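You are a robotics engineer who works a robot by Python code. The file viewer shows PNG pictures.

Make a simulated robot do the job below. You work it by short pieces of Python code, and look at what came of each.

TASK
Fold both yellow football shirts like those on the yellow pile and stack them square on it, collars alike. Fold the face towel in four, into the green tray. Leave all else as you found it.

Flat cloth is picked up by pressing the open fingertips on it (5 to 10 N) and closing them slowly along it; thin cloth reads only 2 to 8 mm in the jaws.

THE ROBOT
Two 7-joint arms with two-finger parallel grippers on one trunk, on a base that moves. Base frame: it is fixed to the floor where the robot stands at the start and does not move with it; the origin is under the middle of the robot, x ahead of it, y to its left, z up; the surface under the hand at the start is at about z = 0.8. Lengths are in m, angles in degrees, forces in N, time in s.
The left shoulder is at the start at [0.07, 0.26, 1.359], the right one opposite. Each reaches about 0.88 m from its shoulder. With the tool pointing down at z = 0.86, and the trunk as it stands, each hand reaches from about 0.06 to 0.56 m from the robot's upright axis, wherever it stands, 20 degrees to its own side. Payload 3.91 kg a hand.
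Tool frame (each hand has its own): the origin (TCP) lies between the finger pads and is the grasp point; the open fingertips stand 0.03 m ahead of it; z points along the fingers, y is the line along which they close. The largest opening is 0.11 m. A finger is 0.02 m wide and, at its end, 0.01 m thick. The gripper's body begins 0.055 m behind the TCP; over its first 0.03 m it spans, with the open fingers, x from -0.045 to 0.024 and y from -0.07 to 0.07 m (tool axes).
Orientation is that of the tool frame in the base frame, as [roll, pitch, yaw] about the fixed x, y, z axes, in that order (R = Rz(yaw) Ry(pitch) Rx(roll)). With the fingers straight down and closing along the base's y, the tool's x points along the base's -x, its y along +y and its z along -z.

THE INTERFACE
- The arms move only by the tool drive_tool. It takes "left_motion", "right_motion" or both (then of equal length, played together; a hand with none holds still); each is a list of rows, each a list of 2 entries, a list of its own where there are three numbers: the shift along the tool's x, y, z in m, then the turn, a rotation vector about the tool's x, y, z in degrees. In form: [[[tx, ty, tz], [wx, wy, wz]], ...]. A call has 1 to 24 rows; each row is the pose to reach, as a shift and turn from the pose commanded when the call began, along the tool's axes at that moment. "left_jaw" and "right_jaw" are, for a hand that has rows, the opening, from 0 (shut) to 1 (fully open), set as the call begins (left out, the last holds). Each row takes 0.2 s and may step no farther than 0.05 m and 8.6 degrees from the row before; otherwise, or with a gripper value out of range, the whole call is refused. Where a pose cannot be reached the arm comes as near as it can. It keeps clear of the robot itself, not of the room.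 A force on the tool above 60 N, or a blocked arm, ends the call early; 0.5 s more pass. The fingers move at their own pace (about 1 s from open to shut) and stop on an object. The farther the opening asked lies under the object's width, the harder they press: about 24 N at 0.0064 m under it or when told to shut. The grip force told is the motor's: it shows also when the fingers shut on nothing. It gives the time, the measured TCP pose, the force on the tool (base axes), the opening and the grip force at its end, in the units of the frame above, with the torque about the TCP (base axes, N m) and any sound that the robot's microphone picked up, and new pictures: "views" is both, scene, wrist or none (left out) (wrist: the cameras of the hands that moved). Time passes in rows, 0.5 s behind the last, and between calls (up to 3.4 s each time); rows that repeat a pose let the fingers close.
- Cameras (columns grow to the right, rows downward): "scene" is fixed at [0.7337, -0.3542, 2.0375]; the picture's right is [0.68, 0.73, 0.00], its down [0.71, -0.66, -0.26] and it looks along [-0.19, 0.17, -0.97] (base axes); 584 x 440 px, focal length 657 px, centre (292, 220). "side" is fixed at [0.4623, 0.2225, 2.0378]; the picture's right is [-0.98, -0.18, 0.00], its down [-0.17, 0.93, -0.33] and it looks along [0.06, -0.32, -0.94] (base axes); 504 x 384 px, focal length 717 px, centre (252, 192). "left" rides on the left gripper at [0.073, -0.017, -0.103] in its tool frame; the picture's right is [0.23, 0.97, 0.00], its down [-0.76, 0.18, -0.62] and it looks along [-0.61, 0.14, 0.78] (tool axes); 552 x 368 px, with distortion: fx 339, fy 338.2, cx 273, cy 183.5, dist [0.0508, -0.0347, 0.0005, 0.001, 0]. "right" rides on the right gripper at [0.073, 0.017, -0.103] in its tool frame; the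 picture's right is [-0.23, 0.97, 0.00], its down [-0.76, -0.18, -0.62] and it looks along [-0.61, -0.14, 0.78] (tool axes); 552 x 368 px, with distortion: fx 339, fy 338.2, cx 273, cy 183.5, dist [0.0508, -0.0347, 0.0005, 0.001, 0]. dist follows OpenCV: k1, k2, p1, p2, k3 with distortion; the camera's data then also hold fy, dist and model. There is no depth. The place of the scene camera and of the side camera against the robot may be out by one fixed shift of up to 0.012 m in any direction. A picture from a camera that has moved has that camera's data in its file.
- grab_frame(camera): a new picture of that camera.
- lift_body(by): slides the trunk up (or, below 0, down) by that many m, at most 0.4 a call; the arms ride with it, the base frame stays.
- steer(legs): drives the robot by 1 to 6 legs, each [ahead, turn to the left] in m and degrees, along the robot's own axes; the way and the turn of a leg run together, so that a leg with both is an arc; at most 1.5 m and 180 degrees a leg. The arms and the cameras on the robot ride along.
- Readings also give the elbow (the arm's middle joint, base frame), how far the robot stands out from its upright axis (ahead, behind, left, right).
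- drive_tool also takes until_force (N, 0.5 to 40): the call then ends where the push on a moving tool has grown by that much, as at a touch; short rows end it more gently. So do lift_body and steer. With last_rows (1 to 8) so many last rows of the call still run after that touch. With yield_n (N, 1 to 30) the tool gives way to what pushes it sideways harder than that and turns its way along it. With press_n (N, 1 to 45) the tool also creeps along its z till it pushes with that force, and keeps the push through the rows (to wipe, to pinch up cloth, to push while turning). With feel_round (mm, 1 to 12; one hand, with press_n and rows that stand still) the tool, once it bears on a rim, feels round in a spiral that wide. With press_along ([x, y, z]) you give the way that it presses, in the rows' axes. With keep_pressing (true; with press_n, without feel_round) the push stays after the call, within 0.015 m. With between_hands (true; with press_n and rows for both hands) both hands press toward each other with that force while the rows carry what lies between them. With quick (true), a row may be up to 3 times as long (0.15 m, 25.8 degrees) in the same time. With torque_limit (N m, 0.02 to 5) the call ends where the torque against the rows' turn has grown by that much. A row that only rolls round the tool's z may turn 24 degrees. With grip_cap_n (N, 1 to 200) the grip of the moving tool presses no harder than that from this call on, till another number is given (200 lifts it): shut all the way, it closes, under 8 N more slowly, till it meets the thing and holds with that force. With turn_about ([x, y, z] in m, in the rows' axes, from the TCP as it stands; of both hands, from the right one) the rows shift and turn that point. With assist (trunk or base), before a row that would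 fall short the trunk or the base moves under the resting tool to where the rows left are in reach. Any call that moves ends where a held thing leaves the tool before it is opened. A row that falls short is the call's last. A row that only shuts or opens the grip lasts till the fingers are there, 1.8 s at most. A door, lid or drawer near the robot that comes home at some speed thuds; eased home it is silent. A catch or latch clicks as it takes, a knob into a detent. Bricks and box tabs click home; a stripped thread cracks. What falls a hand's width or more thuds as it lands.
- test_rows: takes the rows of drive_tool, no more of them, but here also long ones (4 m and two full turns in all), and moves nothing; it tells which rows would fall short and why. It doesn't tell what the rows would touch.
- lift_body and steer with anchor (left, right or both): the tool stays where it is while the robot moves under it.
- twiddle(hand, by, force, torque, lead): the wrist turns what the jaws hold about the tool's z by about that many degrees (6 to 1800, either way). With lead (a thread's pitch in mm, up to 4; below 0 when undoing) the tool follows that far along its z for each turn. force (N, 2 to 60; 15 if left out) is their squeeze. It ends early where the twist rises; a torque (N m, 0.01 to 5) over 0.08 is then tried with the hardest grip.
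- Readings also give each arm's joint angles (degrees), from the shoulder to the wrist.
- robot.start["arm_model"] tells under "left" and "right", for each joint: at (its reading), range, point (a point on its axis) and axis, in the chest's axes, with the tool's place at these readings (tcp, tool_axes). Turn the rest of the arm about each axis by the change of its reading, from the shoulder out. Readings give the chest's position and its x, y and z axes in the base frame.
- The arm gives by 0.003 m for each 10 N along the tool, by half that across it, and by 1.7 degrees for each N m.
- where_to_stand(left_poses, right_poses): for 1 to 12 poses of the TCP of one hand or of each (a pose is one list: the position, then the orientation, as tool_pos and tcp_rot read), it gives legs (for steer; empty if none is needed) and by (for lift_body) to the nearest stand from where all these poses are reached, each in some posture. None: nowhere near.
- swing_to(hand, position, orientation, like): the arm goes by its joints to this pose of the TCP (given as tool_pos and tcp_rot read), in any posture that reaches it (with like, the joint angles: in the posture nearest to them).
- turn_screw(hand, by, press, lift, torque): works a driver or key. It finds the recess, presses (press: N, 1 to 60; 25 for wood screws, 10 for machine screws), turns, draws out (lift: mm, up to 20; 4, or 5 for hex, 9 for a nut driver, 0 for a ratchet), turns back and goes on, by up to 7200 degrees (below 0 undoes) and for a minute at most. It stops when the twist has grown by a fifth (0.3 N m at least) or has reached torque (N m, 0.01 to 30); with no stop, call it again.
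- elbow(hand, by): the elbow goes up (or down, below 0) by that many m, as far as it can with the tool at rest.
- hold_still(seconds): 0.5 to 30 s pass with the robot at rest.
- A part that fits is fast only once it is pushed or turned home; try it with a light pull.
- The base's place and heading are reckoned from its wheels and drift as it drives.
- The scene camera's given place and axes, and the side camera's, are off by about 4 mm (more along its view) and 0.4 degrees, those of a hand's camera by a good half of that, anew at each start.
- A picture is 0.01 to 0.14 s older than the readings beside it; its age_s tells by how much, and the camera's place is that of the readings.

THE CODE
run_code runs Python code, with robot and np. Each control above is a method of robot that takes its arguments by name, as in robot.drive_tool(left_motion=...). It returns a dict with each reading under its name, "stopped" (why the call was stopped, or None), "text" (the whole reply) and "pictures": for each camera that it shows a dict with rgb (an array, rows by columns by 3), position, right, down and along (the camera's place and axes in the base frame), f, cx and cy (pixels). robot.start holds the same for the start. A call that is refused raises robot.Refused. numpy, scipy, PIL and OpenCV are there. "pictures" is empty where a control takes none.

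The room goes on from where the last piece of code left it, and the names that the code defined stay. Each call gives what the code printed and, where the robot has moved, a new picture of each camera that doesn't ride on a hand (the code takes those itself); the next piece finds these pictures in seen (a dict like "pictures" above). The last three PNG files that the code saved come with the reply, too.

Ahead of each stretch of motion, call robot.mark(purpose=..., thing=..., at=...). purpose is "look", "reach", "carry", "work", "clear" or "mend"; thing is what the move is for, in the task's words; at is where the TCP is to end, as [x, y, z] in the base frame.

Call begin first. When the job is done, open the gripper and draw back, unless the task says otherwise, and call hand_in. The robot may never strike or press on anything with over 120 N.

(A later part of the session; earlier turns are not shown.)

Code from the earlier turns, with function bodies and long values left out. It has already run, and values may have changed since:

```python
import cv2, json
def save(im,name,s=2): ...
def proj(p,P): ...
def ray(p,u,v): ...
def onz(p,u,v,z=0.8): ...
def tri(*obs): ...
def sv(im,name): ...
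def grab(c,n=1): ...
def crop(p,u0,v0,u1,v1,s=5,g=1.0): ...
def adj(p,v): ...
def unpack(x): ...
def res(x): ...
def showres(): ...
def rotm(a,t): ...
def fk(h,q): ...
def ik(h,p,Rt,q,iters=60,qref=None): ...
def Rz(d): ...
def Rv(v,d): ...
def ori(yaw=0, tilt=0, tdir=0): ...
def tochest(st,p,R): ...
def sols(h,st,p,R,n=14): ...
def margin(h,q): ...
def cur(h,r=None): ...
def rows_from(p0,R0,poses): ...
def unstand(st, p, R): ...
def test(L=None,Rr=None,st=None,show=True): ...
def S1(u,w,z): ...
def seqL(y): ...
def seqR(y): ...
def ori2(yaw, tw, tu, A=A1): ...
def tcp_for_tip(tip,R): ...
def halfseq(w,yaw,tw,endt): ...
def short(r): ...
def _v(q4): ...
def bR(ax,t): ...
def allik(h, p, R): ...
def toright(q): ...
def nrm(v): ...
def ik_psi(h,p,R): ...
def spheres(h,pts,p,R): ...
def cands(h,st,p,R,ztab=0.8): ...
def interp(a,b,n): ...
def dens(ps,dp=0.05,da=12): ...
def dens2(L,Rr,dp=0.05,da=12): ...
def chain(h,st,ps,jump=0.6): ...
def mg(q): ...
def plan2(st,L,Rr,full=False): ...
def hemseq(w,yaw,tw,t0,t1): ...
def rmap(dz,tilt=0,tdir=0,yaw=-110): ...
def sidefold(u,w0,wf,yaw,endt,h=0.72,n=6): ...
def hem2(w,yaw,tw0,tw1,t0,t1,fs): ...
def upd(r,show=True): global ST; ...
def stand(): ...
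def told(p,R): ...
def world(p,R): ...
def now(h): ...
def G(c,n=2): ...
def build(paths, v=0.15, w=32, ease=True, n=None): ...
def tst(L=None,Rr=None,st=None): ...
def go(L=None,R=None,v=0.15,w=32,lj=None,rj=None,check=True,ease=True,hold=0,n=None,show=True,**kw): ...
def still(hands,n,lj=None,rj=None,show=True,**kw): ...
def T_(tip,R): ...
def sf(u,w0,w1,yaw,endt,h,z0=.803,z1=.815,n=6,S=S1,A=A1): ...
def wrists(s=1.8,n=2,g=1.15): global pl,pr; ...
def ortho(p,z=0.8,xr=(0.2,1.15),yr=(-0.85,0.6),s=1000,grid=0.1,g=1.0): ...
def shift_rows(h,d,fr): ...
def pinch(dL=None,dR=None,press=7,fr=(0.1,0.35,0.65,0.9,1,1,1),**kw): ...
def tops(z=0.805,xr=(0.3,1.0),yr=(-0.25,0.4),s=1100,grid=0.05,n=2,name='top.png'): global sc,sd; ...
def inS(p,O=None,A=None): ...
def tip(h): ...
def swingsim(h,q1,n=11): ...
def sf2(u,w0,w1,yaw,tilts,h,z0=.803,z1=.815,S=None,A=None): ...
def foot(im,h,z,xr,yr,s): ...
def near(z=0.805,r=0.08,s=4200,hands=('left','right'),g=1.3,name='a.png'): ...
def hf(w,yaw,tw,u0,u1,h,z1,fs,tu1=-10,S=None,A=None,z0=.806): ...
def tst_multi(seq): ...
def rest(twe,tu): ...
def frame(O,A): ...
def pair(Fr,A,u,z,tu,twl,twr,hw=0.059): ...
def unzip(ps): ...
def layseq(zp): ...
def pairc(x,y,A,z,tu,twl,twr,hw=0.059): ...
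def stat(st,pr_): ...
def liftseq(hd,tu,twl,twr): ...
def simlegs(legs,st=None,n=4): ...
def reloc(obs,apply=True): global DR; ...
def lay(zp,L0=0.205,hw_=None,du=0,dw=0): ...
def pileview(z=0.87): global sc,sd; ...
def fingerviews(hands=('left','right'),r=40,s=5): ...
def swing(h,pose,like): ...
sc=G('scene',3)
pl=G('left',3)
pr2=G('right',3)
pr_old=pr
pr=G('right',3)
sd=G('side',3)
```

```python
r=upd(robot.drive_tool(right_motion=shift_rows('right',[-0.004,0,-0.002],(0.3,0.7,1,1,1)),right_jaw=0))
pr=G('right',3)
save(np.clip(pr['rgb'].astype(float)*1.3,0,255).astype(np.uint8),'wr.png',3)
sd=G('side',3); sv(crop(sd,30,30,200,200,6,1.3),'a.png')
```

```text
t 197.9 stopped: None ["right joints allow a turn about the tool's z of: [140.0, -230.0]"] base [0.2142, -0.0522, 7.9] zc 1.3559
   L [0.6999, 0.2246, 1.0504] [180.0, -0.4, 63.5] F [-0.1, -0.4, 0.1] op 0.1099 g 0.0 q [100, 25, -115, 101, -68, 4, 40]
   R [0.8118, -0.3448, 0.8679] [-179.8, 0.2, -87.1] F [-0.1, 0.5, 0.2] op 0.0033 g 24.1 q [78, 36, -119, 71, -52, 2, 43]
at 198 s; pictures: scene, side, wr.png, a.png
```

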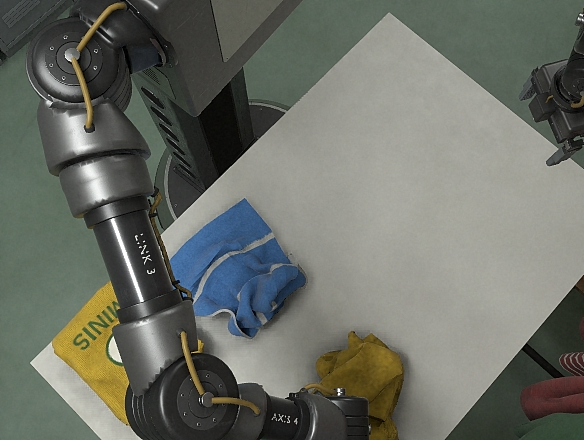

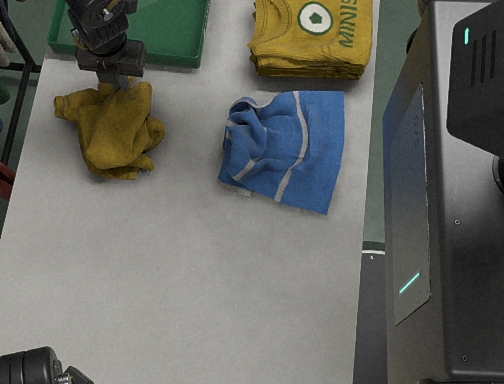

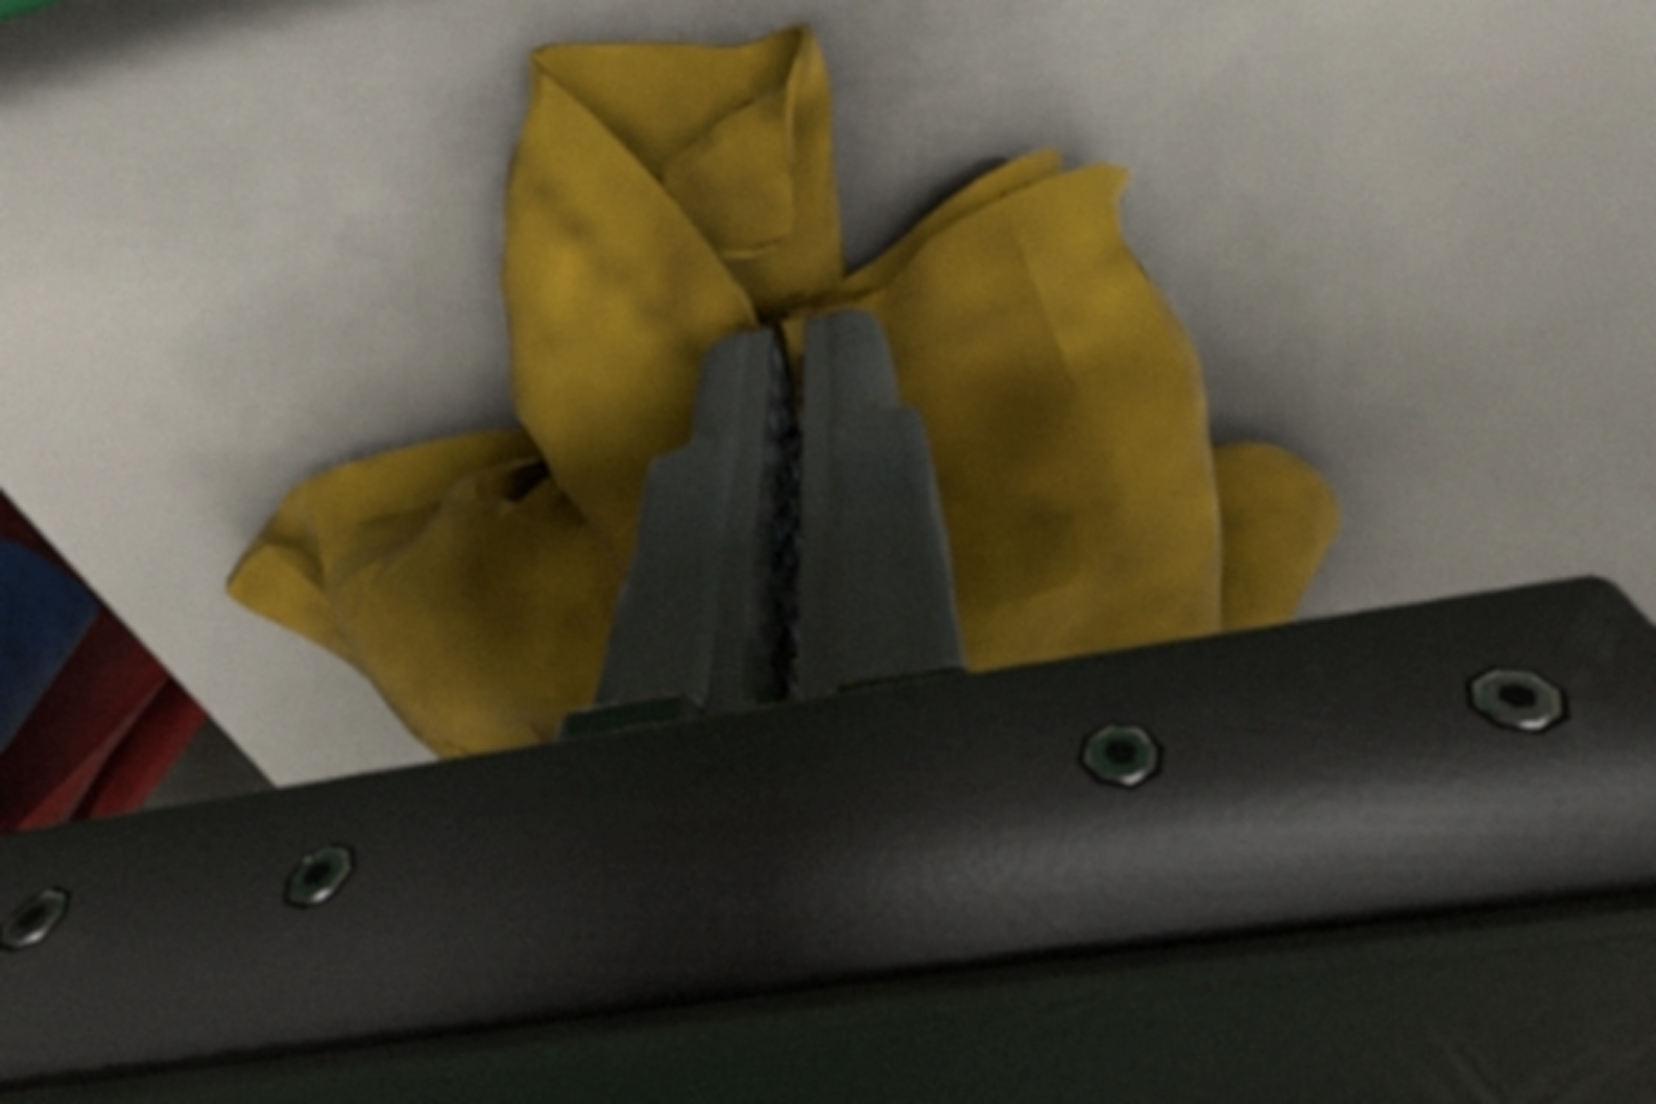

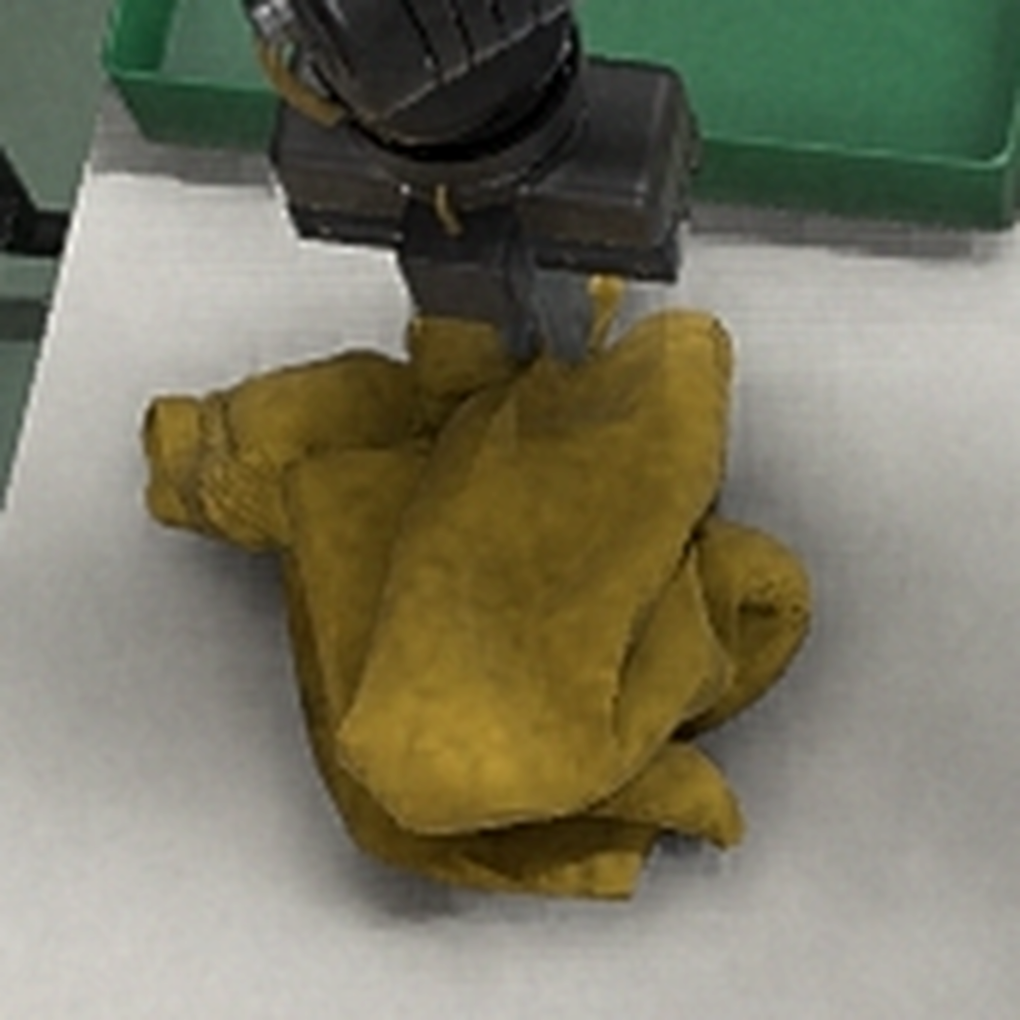

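```python
robot.mark(purpose='work',thing='crumpled yellow football shirt: lift by the hem corner to unfold it',at=[0.78,-0.28,1.03])
go(R=[T_([0.805,-0.33,0.89],ori(93)),T_([0.78,-0.28,1.0],ori(95))],v=0.12)
def look3(name='a.png',n=2,g=1.2):
    global sc,sd,pl,pr
    sc=G('scene',n); sd=G('side',n); pl=G('left',n); pr=G('right',n)
    f=lambda p,w,h: np.clip(cv2.resize(p['rgb'],(w,h),interpolation=cv2.INTER_CUBIC).astype(float)*g,0,255).astype(np.uint8)
    sv(np.hstack([f(sc,993,748),f(sd,982,748)]),name)
    sv(np.hstack([f(pl,994,662),f(pr,994,662)]),'wr.png')
look3()
```

```text
t 200.5 stopped: None ["right joints allow a turn about the tool's z of: [110.0, -240.0]"] base [0.2142, -0.0522, 7.9] zc 1.3539
   L [0.7, 0.2248, 1.0503] [180.0, -0.4, 63.5] F [0.0, -0.4, -0.1] op 0.1099 g 0.1 q [100, 25, -115, 101, -68, 4, 40]
   R [0.7791, -0.2814, 1.0304] [180.0, -0.1, -84.9] F [-0.3, 0.4, -0.5] op 0.0033 g 24.2 q [97, 39, -115, 98, -69, 3, 62]
at 203 s; pictures: scene, side, a.png, wr.png
```

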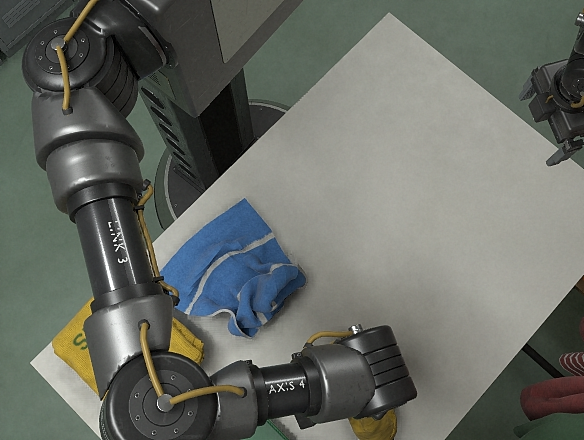

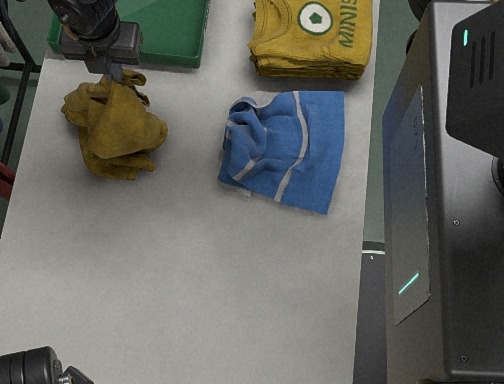

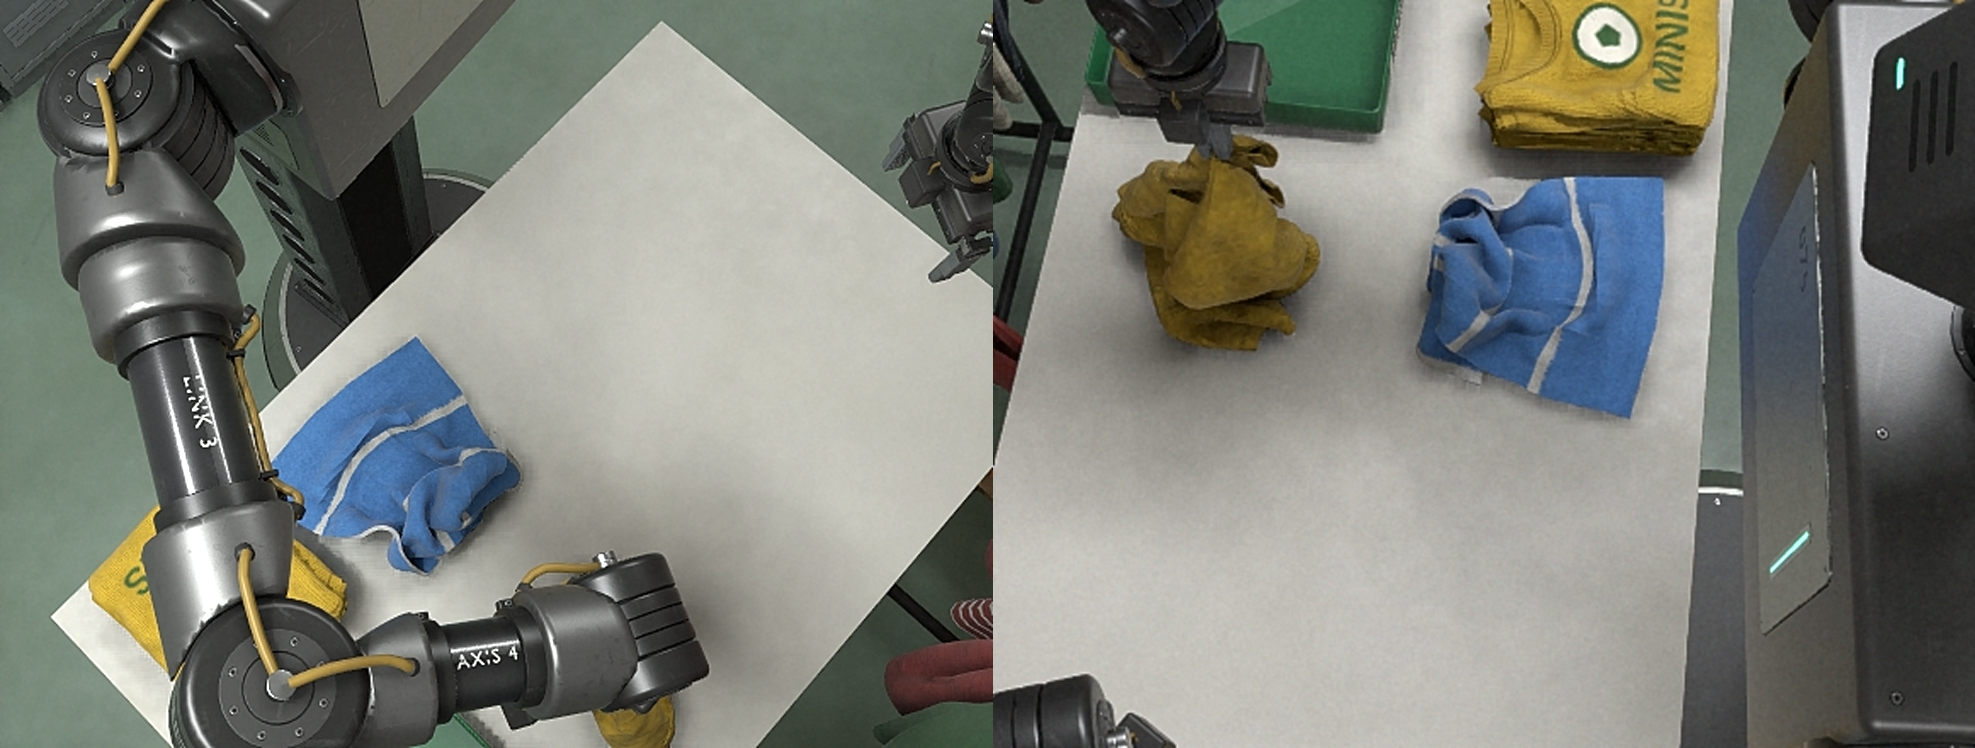

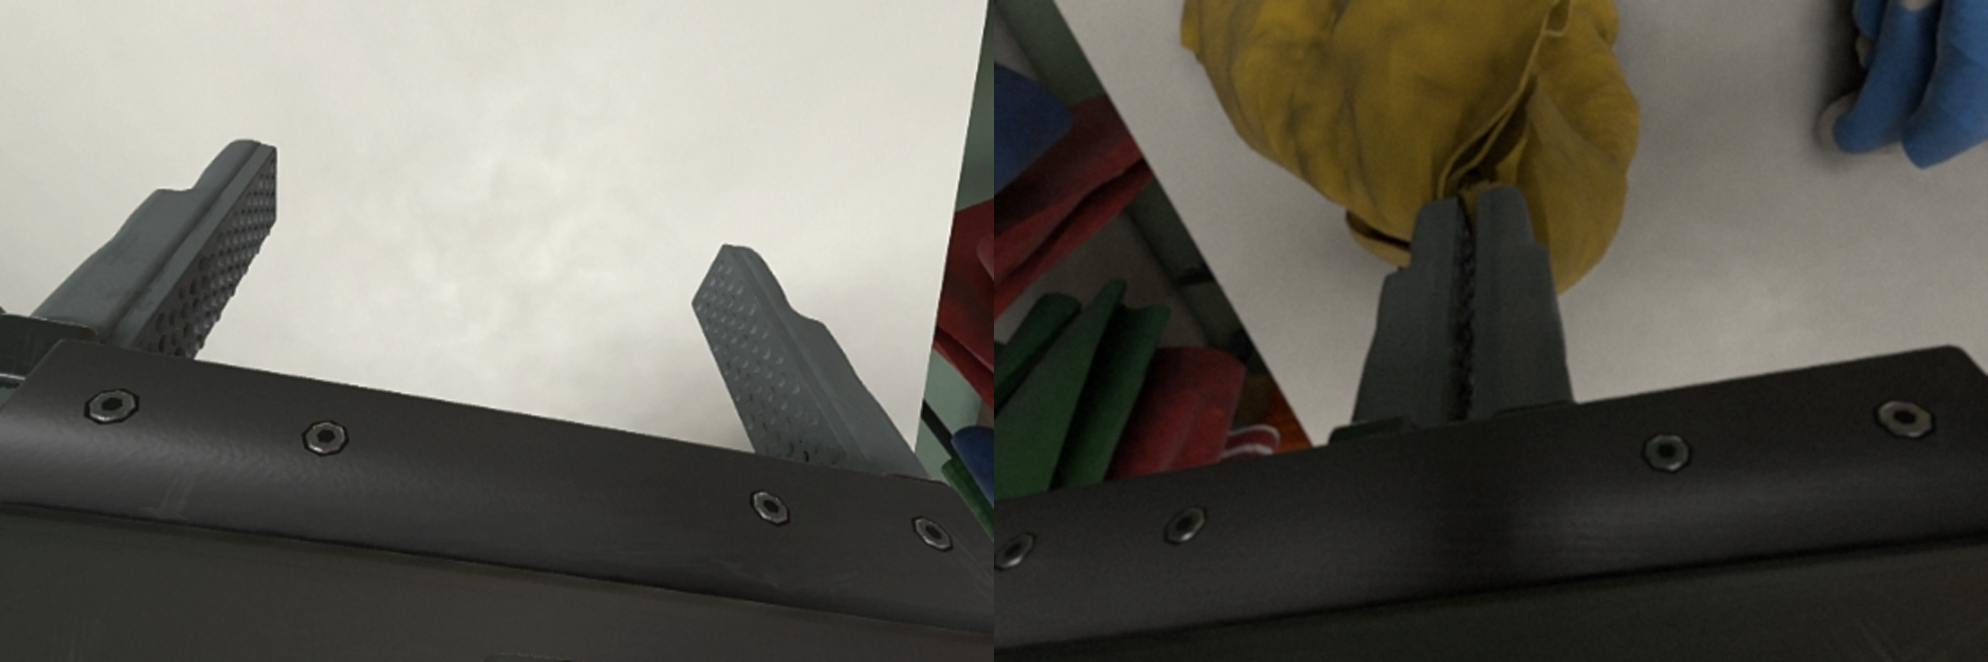

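```python
sd=G('side',4); sv(crop(sd,30,30,200,200,6,1.5),'a.png')
pr=G('right',4); sv(crop(pr,60,0,420,200,5,1.7),'wr.png')
```

```text
at 203 s; pictures: a.png, wr.png
```

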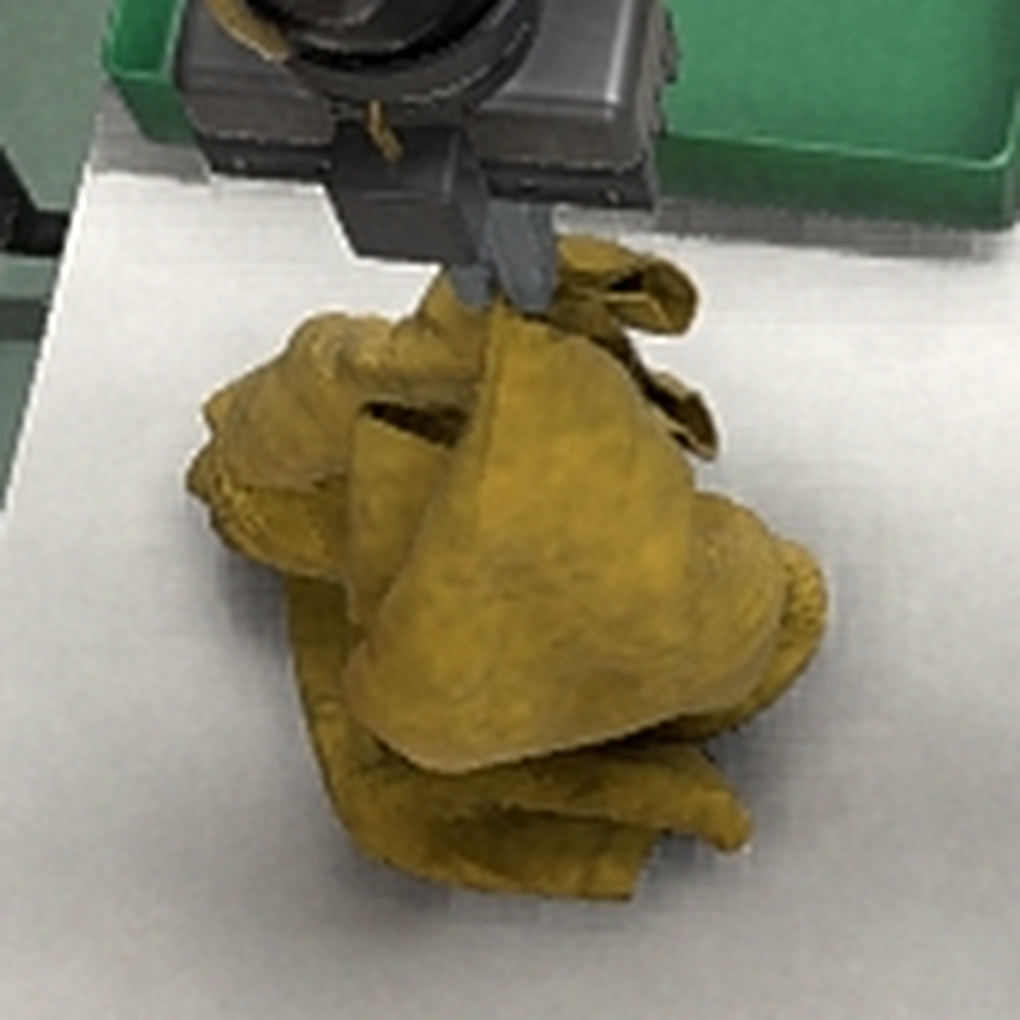

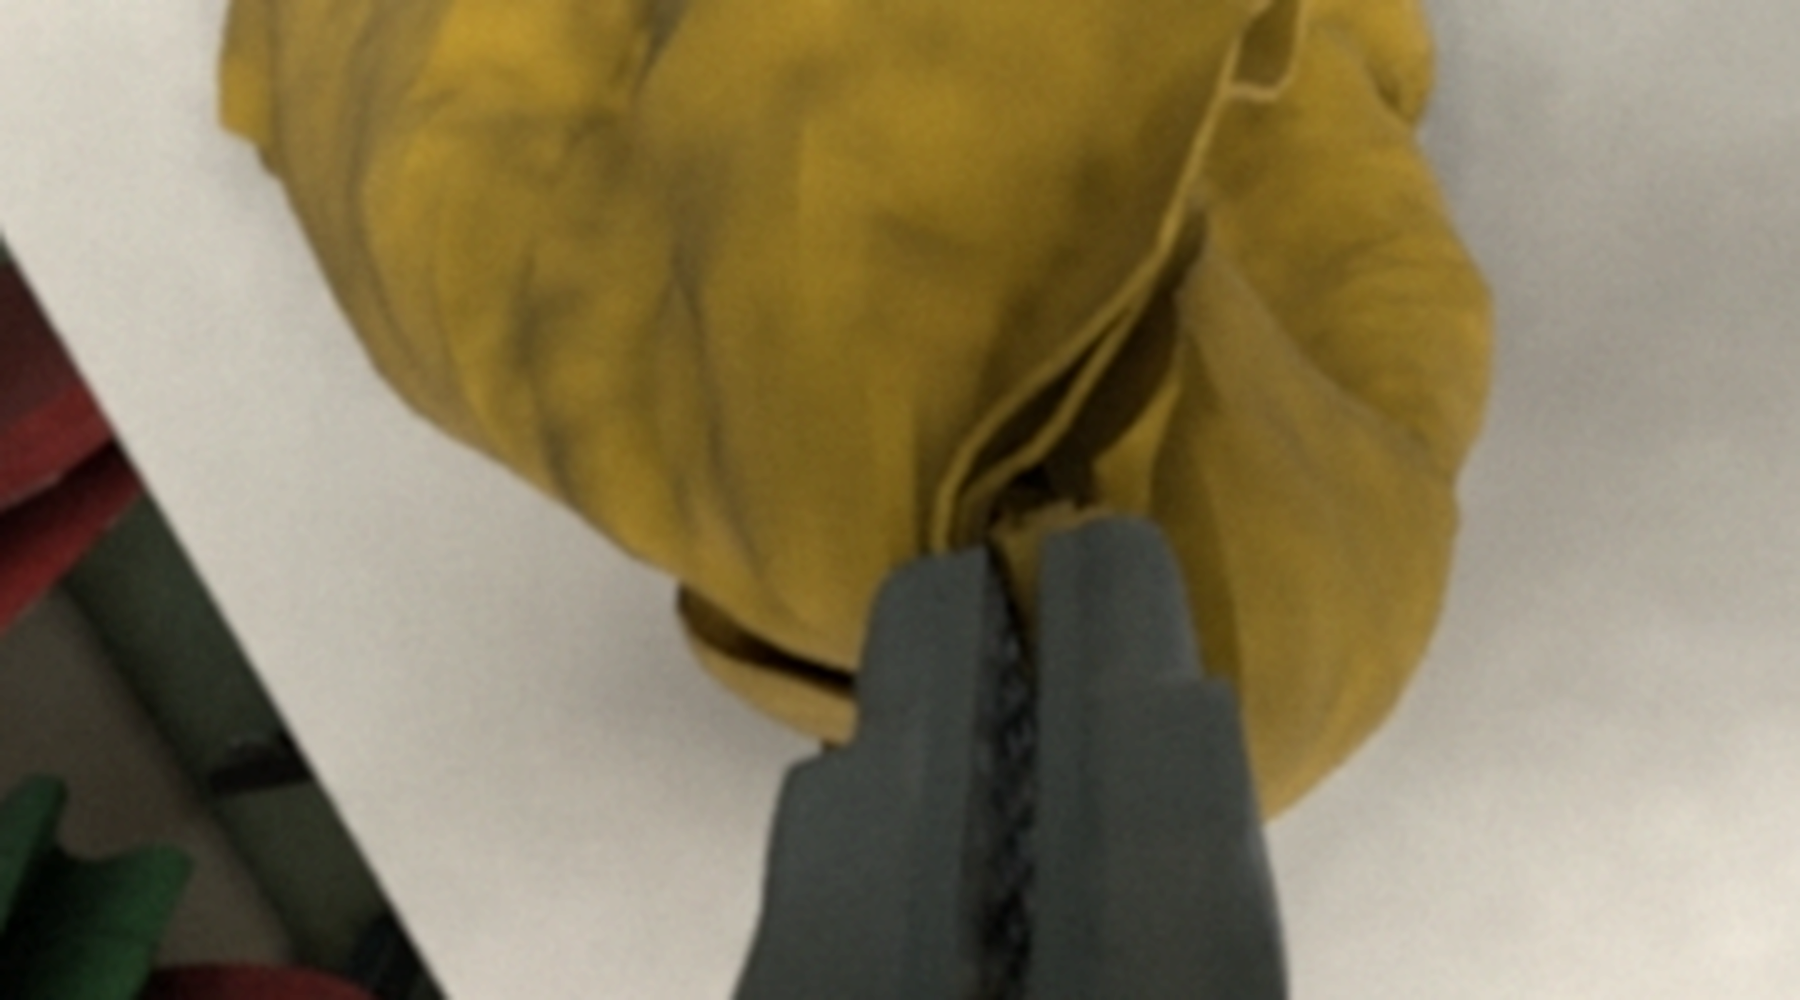

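```python
for tl,td,P in [(35,20,[0.74,-0.10,1.22]),(45,20,[0.74,-0.10,1.28]),(55,25,[0.74,-0.08,1.33]),(65,25,[0.74,-0.08,1.36]),(50,35,[0.72,-0.08,1.3])]:
    R_=[T_([0.78,-0.24,1.10],ori(98,tl*0.35,td)),T_([0.76,-0.17,P[2]-0.06],ori(102,tl*0.75,td)),T_(P,ori(105,tl,td))]
    print(tl,P,tst(None,R_))
for tl,P in [(30,[0.70,0.17,1.05]),(45,[0.70,0.15,1.08]),(45,[0.72,0.05,0.95]),(60,[0.72,0.0,0.95])]:
    print(tl,P,tst([T_(P,ori(-92,tl,-90))],None))
```

```text
35 [0.74, -0.1, 1.22] every row is in reach
45 [0.74, -0.1, 1.28] every row is in reach
55 [0.74, -0.08, 1.33] every row is in reach
65 [0.74, -0.08, 1.36] every row is in reach
50 [0.72, -0.08, 1.3] every row is in reach
30 [0.7, 0.17, 1.05] every row is in reach
45 [0.7, 0.15, 1.08] every row is in reach
45 [0.72, 0.05, 0.95] every row is in reach
60 [0.72, 0.0, 0.95] every row is in reach
at 203 s; pictures: scene, side
```

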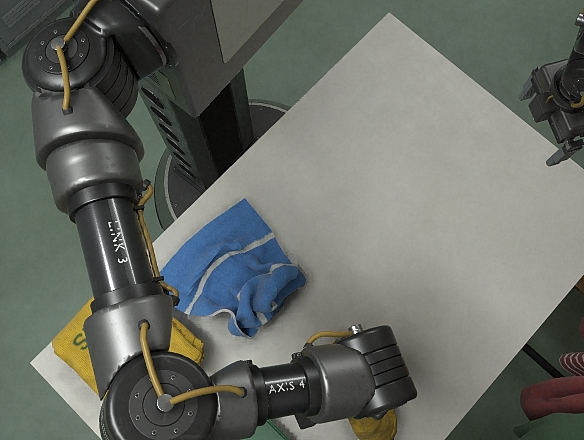

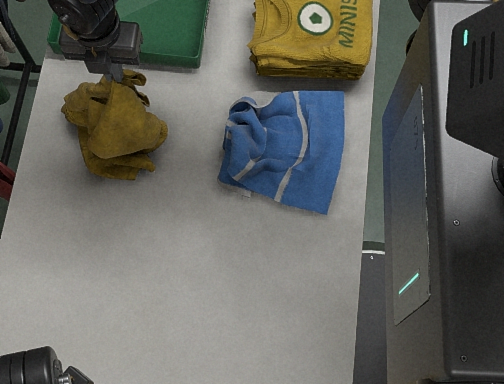

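```python
R_=[T_([0.785,-0.27,1.10],ori(97,15,5)),T_([0.785,-0.25,1.20],ori(99,32,5)),T_([0.785,-0.23,1.27],ori(100,45,5))]
L_=[T_([0.705,0.20,1.03],ori(-108,12,-85)),T_([0.71,0.17,1.04],ori(-98,28,-85)),T_([0.72,0.13,1.05],ori(-88,42,-85))]
go(L_,R_,v=0.15,lj=0.5)
look3()
```

```text
t 205.3 stopped: None ["left joints allow a turn about the tool's z of: [240.0, -120.0]", "right joints allow a turn about the tool's z of: [70.0, -260.0]"] base [0.2142, -0.0522, 7.9] zc 1.3545
   L [0.7174, 0.1485, 1.072] [176.9, 41.9, 90.8] F [-0.4, 0.1, -0.1] op 0.0545 g 0.1 q [84, 40, -98, 100, -44, 16, 57]
   R [0.7632, -0.2321, 1.2911] [-135.4, -3.6, -81.7] F [0.1, 0.6, -0.6] op 0.0033 g 24.1 q [135, 36, -117, 136, -73, -19, 95]
at 208 s; pictures: scene, side, a.png, wr.png
```

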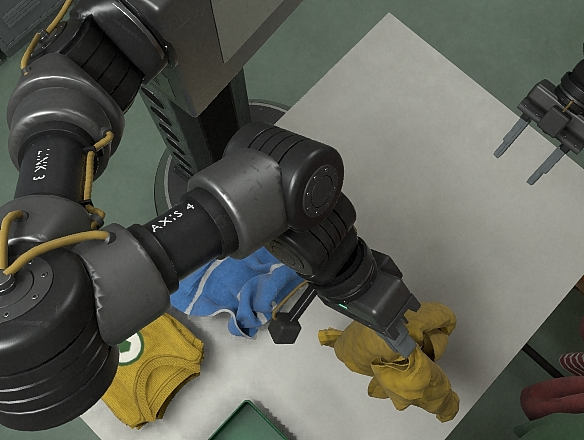

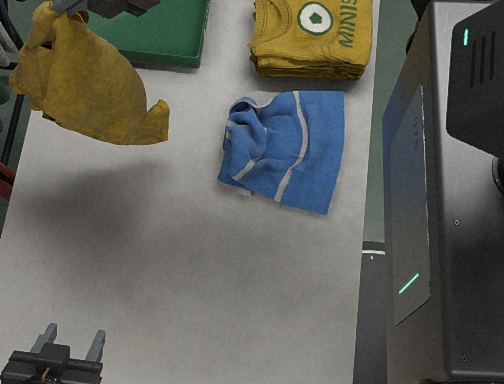

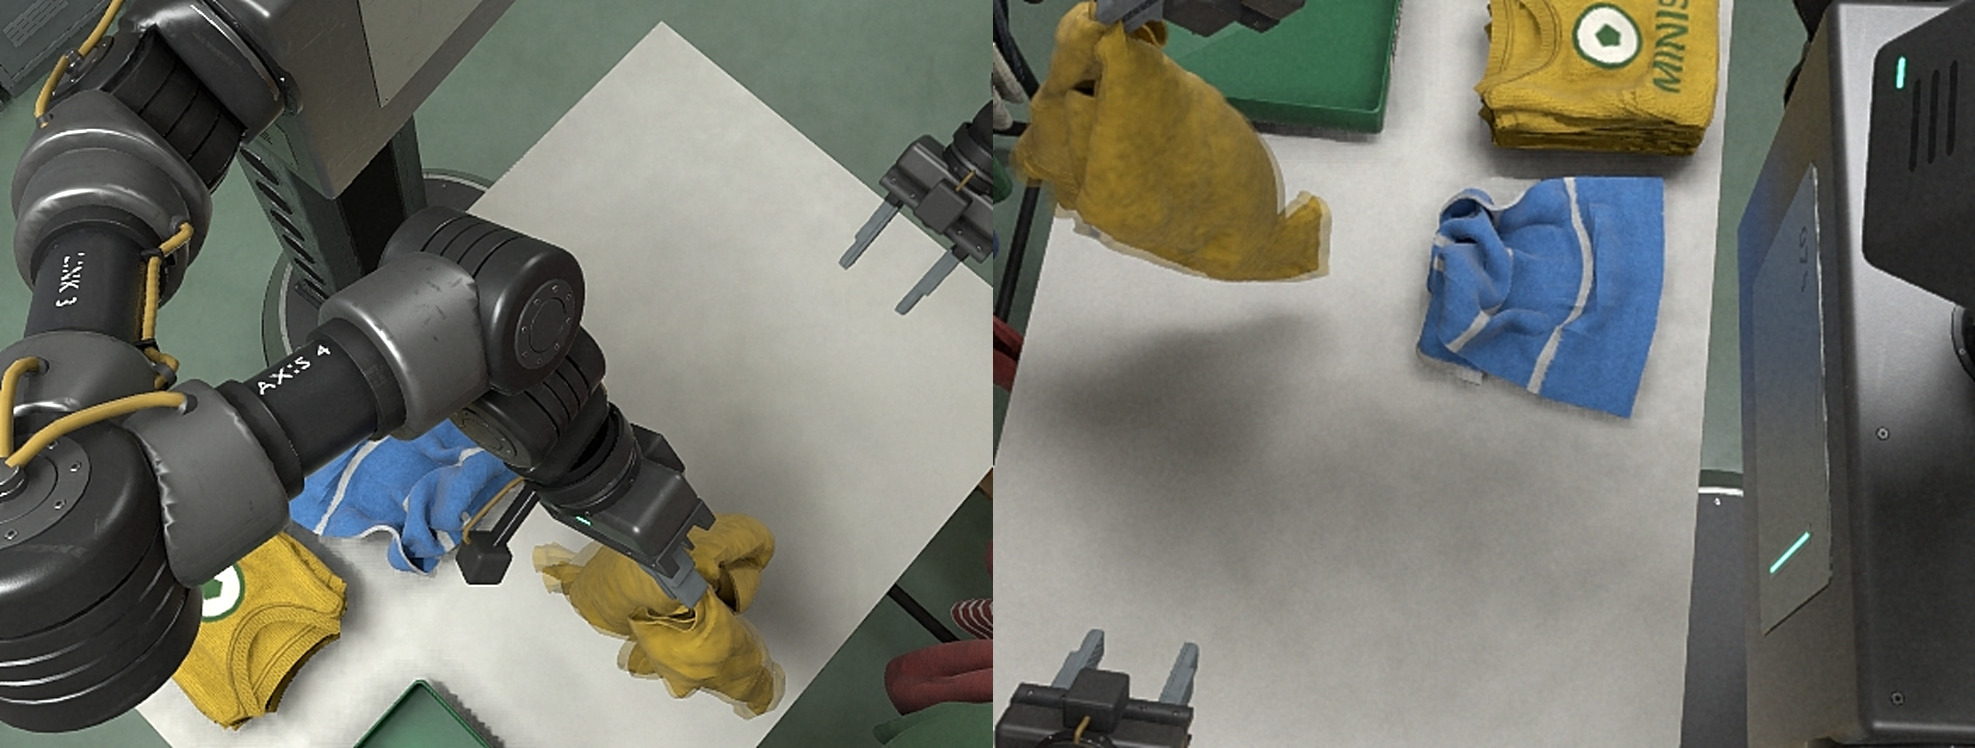

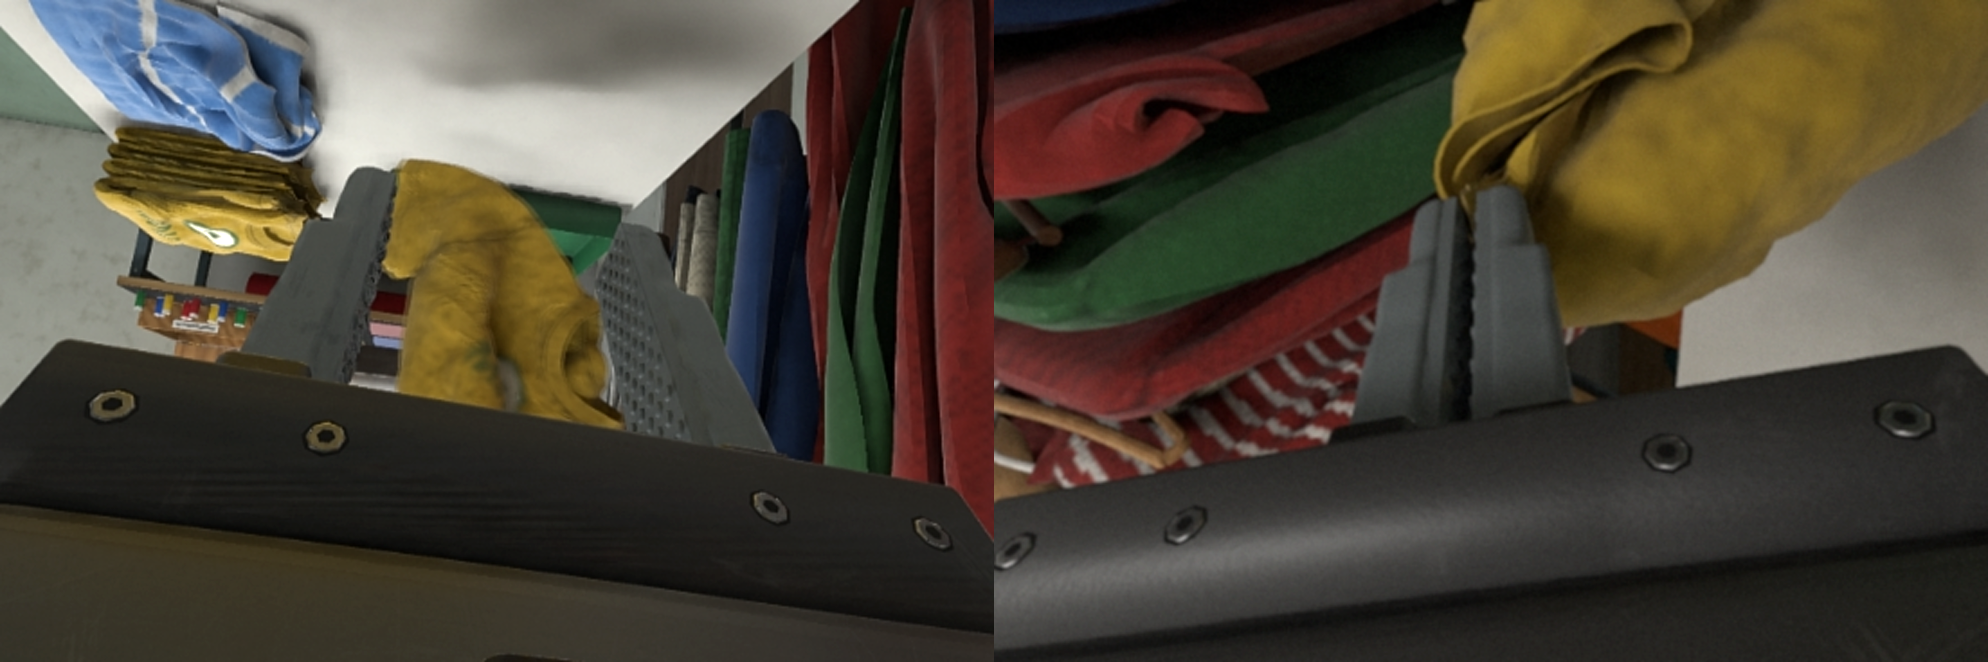

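```python
sc=G('scene',1); sd=G('side',1); pl=G('left',1); pr=G('right',1)
sv(np.hstack([crop(sc,290,270,490,440,5,1.3),crop(sd,0,0,200,170,5,1.4)]),'a.png')
sv(crop(pl,150,60,400,260,6,1.3)[::-1,::-1].copy(),'wr.png')
```

```text
at 208 s; pictures: a.png, wr.png
```

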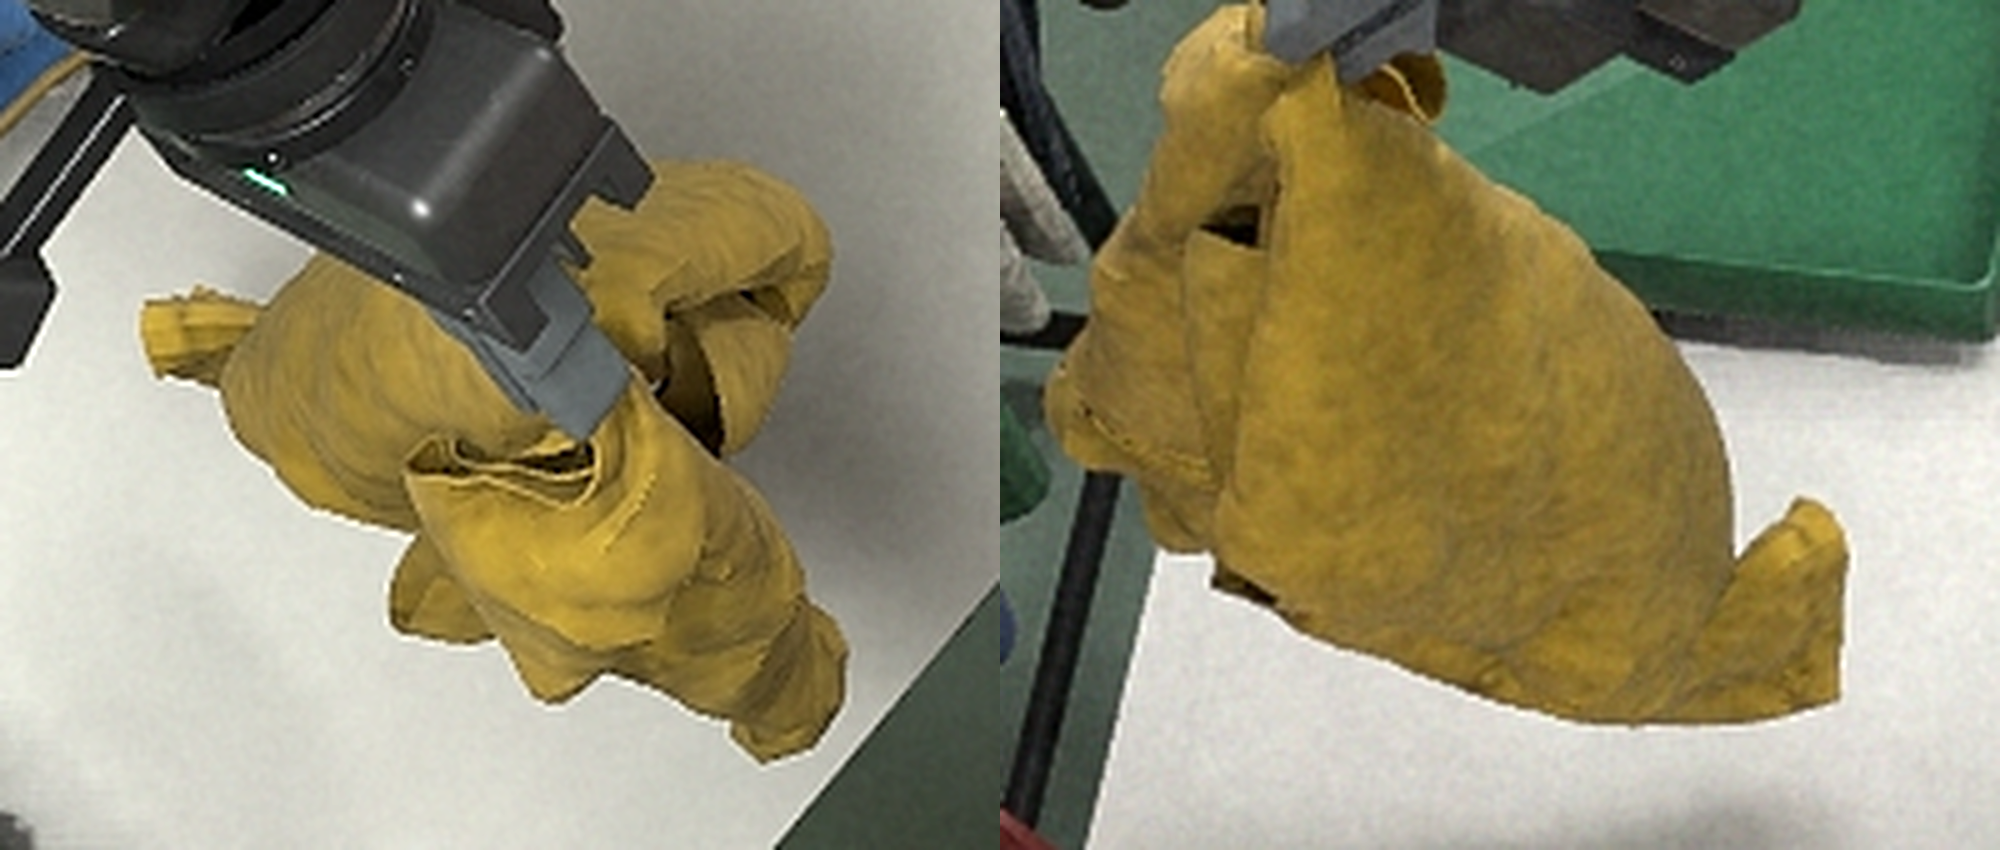

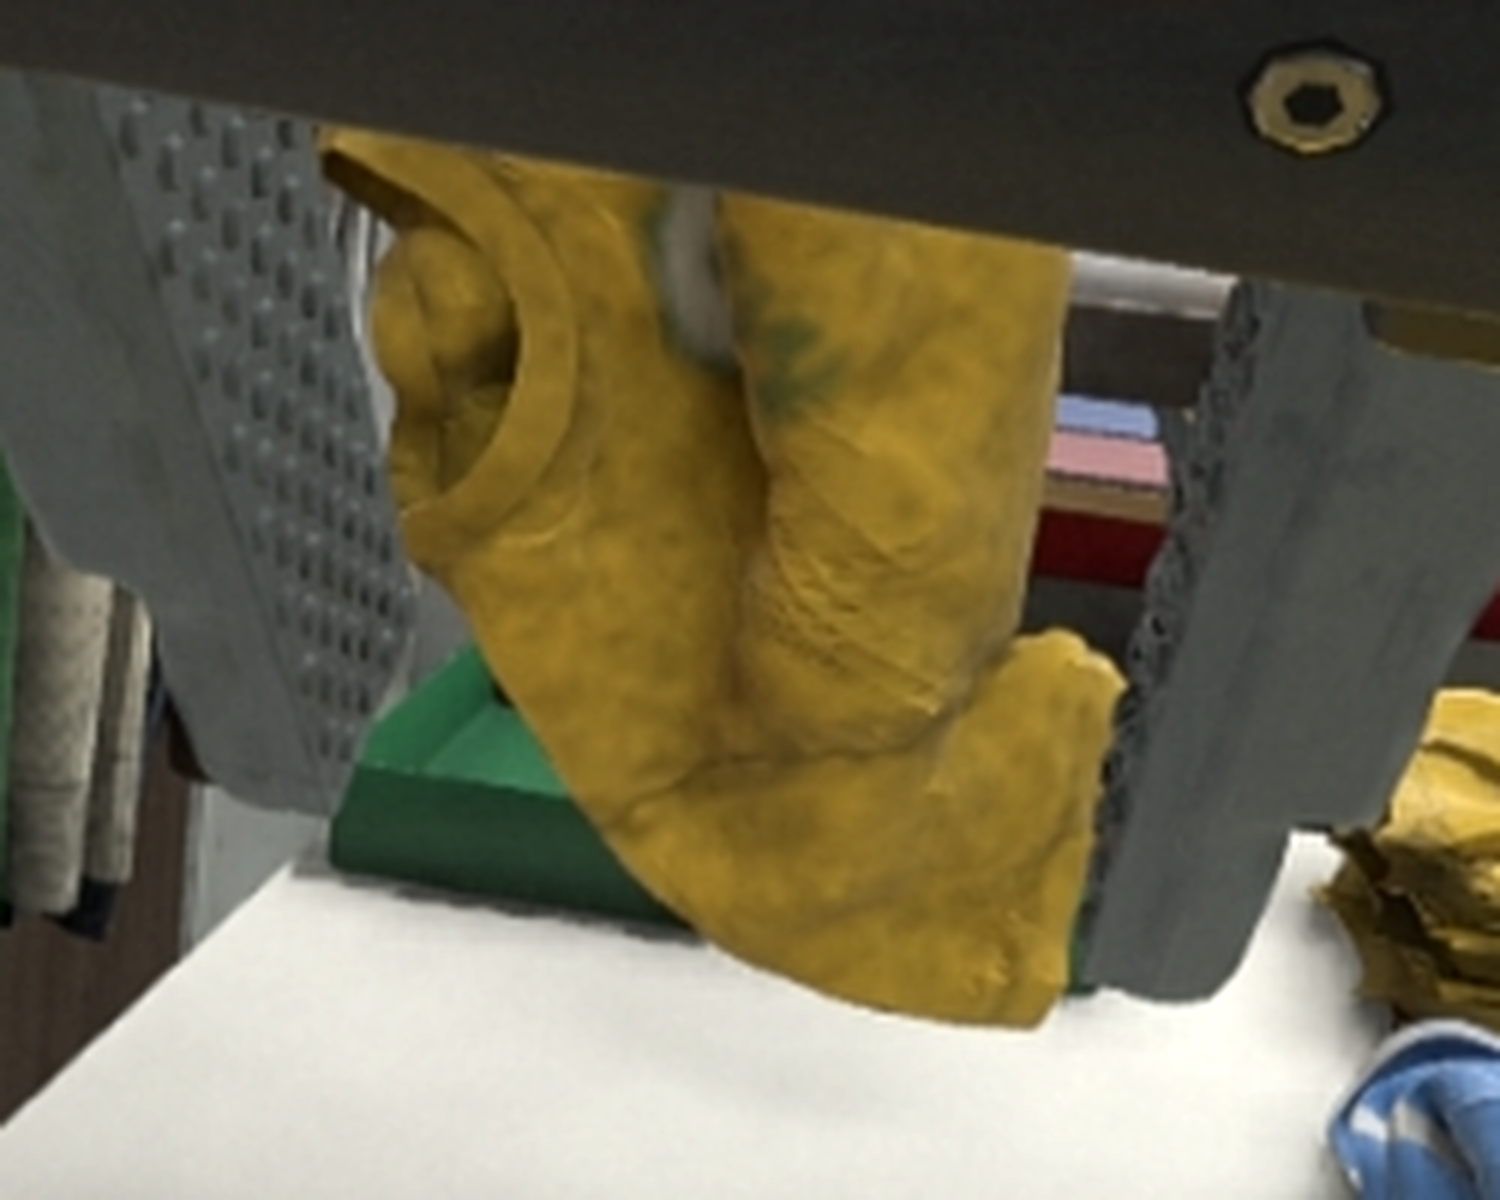

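```python
print('hi',tri((pl,226.7,89.2),(sd,167.6,139.6)))
print('lo',tri((pl,400-1060/6,260-632/6),(sd,161,100)))
print('neck',tri((pl,331.7,168.3),(sd,43,116)))
print('pit',tri((pl,400-940/6,260-720/6),(sd,146.5,114)))
print('hi sc',tri((pl,226.7,89.2),(sc,290+145/5,270+305/5)))
print(tip('right'))
```

```text
hi (array([ 0.7034, -0.2425,  0.8683]), [0.0042, 0.0042])
lo (array([ 0.7118, -0.2706,  0.9671]), [0.0062, 0.0062])
neck (array([ 0.8811, -0.2015,  0.9795]), [0.0028, 0.0028])
pit (array([ 0.7373, -0.252 ,  0.9422]), [0.0079, 0.0079])
hi sc (array([ 0.6969, -0.2532,  0.8651]), [0.0108, 0.0108])
[ 0.7852 -0.2294  1.2698]
at 208 s; pictures: none, as the robot has not moved
```

```python
R0=now('right')[1]
for th,P in [(65,[0.70,-0.04,1.36]),(55,[0.70,-0.04,1.36]),(65,[0.68,-0.06,1.36]),(75,[0.68,-0.06,1.34])]:
    R_=[T_([0.765,-0.17,1.31],Rz(th*0.33)@R0),T_([0.735,-0.10,1.345],Rz(th*0.67)@R0),T_(P,Rz(th)@R0)]
    hd=13+th-180
    L_=[T_([0.72,0.16,1.04],ori(-92,55,-92)),T_([0.72,0.17,1.02],ori(hd+2,68,hd+2)),T_([P[0]+0.025,0.16,1.0],ori(hd,80,hd))]
    print(th,P,tst(L_,R_), plan2(stand(),[now('left')]+L_,[now('right')]+R_))
    L2=L_+[T_([P[0],P[1]+0.03,1.0],ori(hd,85,hd))]
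    print('   ',tst(L2,R_+[R_[-1]]))
```

```text
65 [0.7, -0.04, 1.36] every row is in reach ('ok', np.float64(0.387), 0, 39, 8)
    every row is in reach
55 [0.7, -0.04, 1.36] every row is in reach ('ok', np.float64(0.387), 0, 25, 8)
    every row is in reach
65 [0.68, -0.06, 1.36] every row is in reach ('ok', np.float64(0.387), 0, 41, 8)
    every row is in reach
75 [0.68, -0.06, 1.34] every row is in reach ('ok', np.float64(0.387), 0, 44, 8)
    every row is in reach
at 208 s; pictures: scene, side
```

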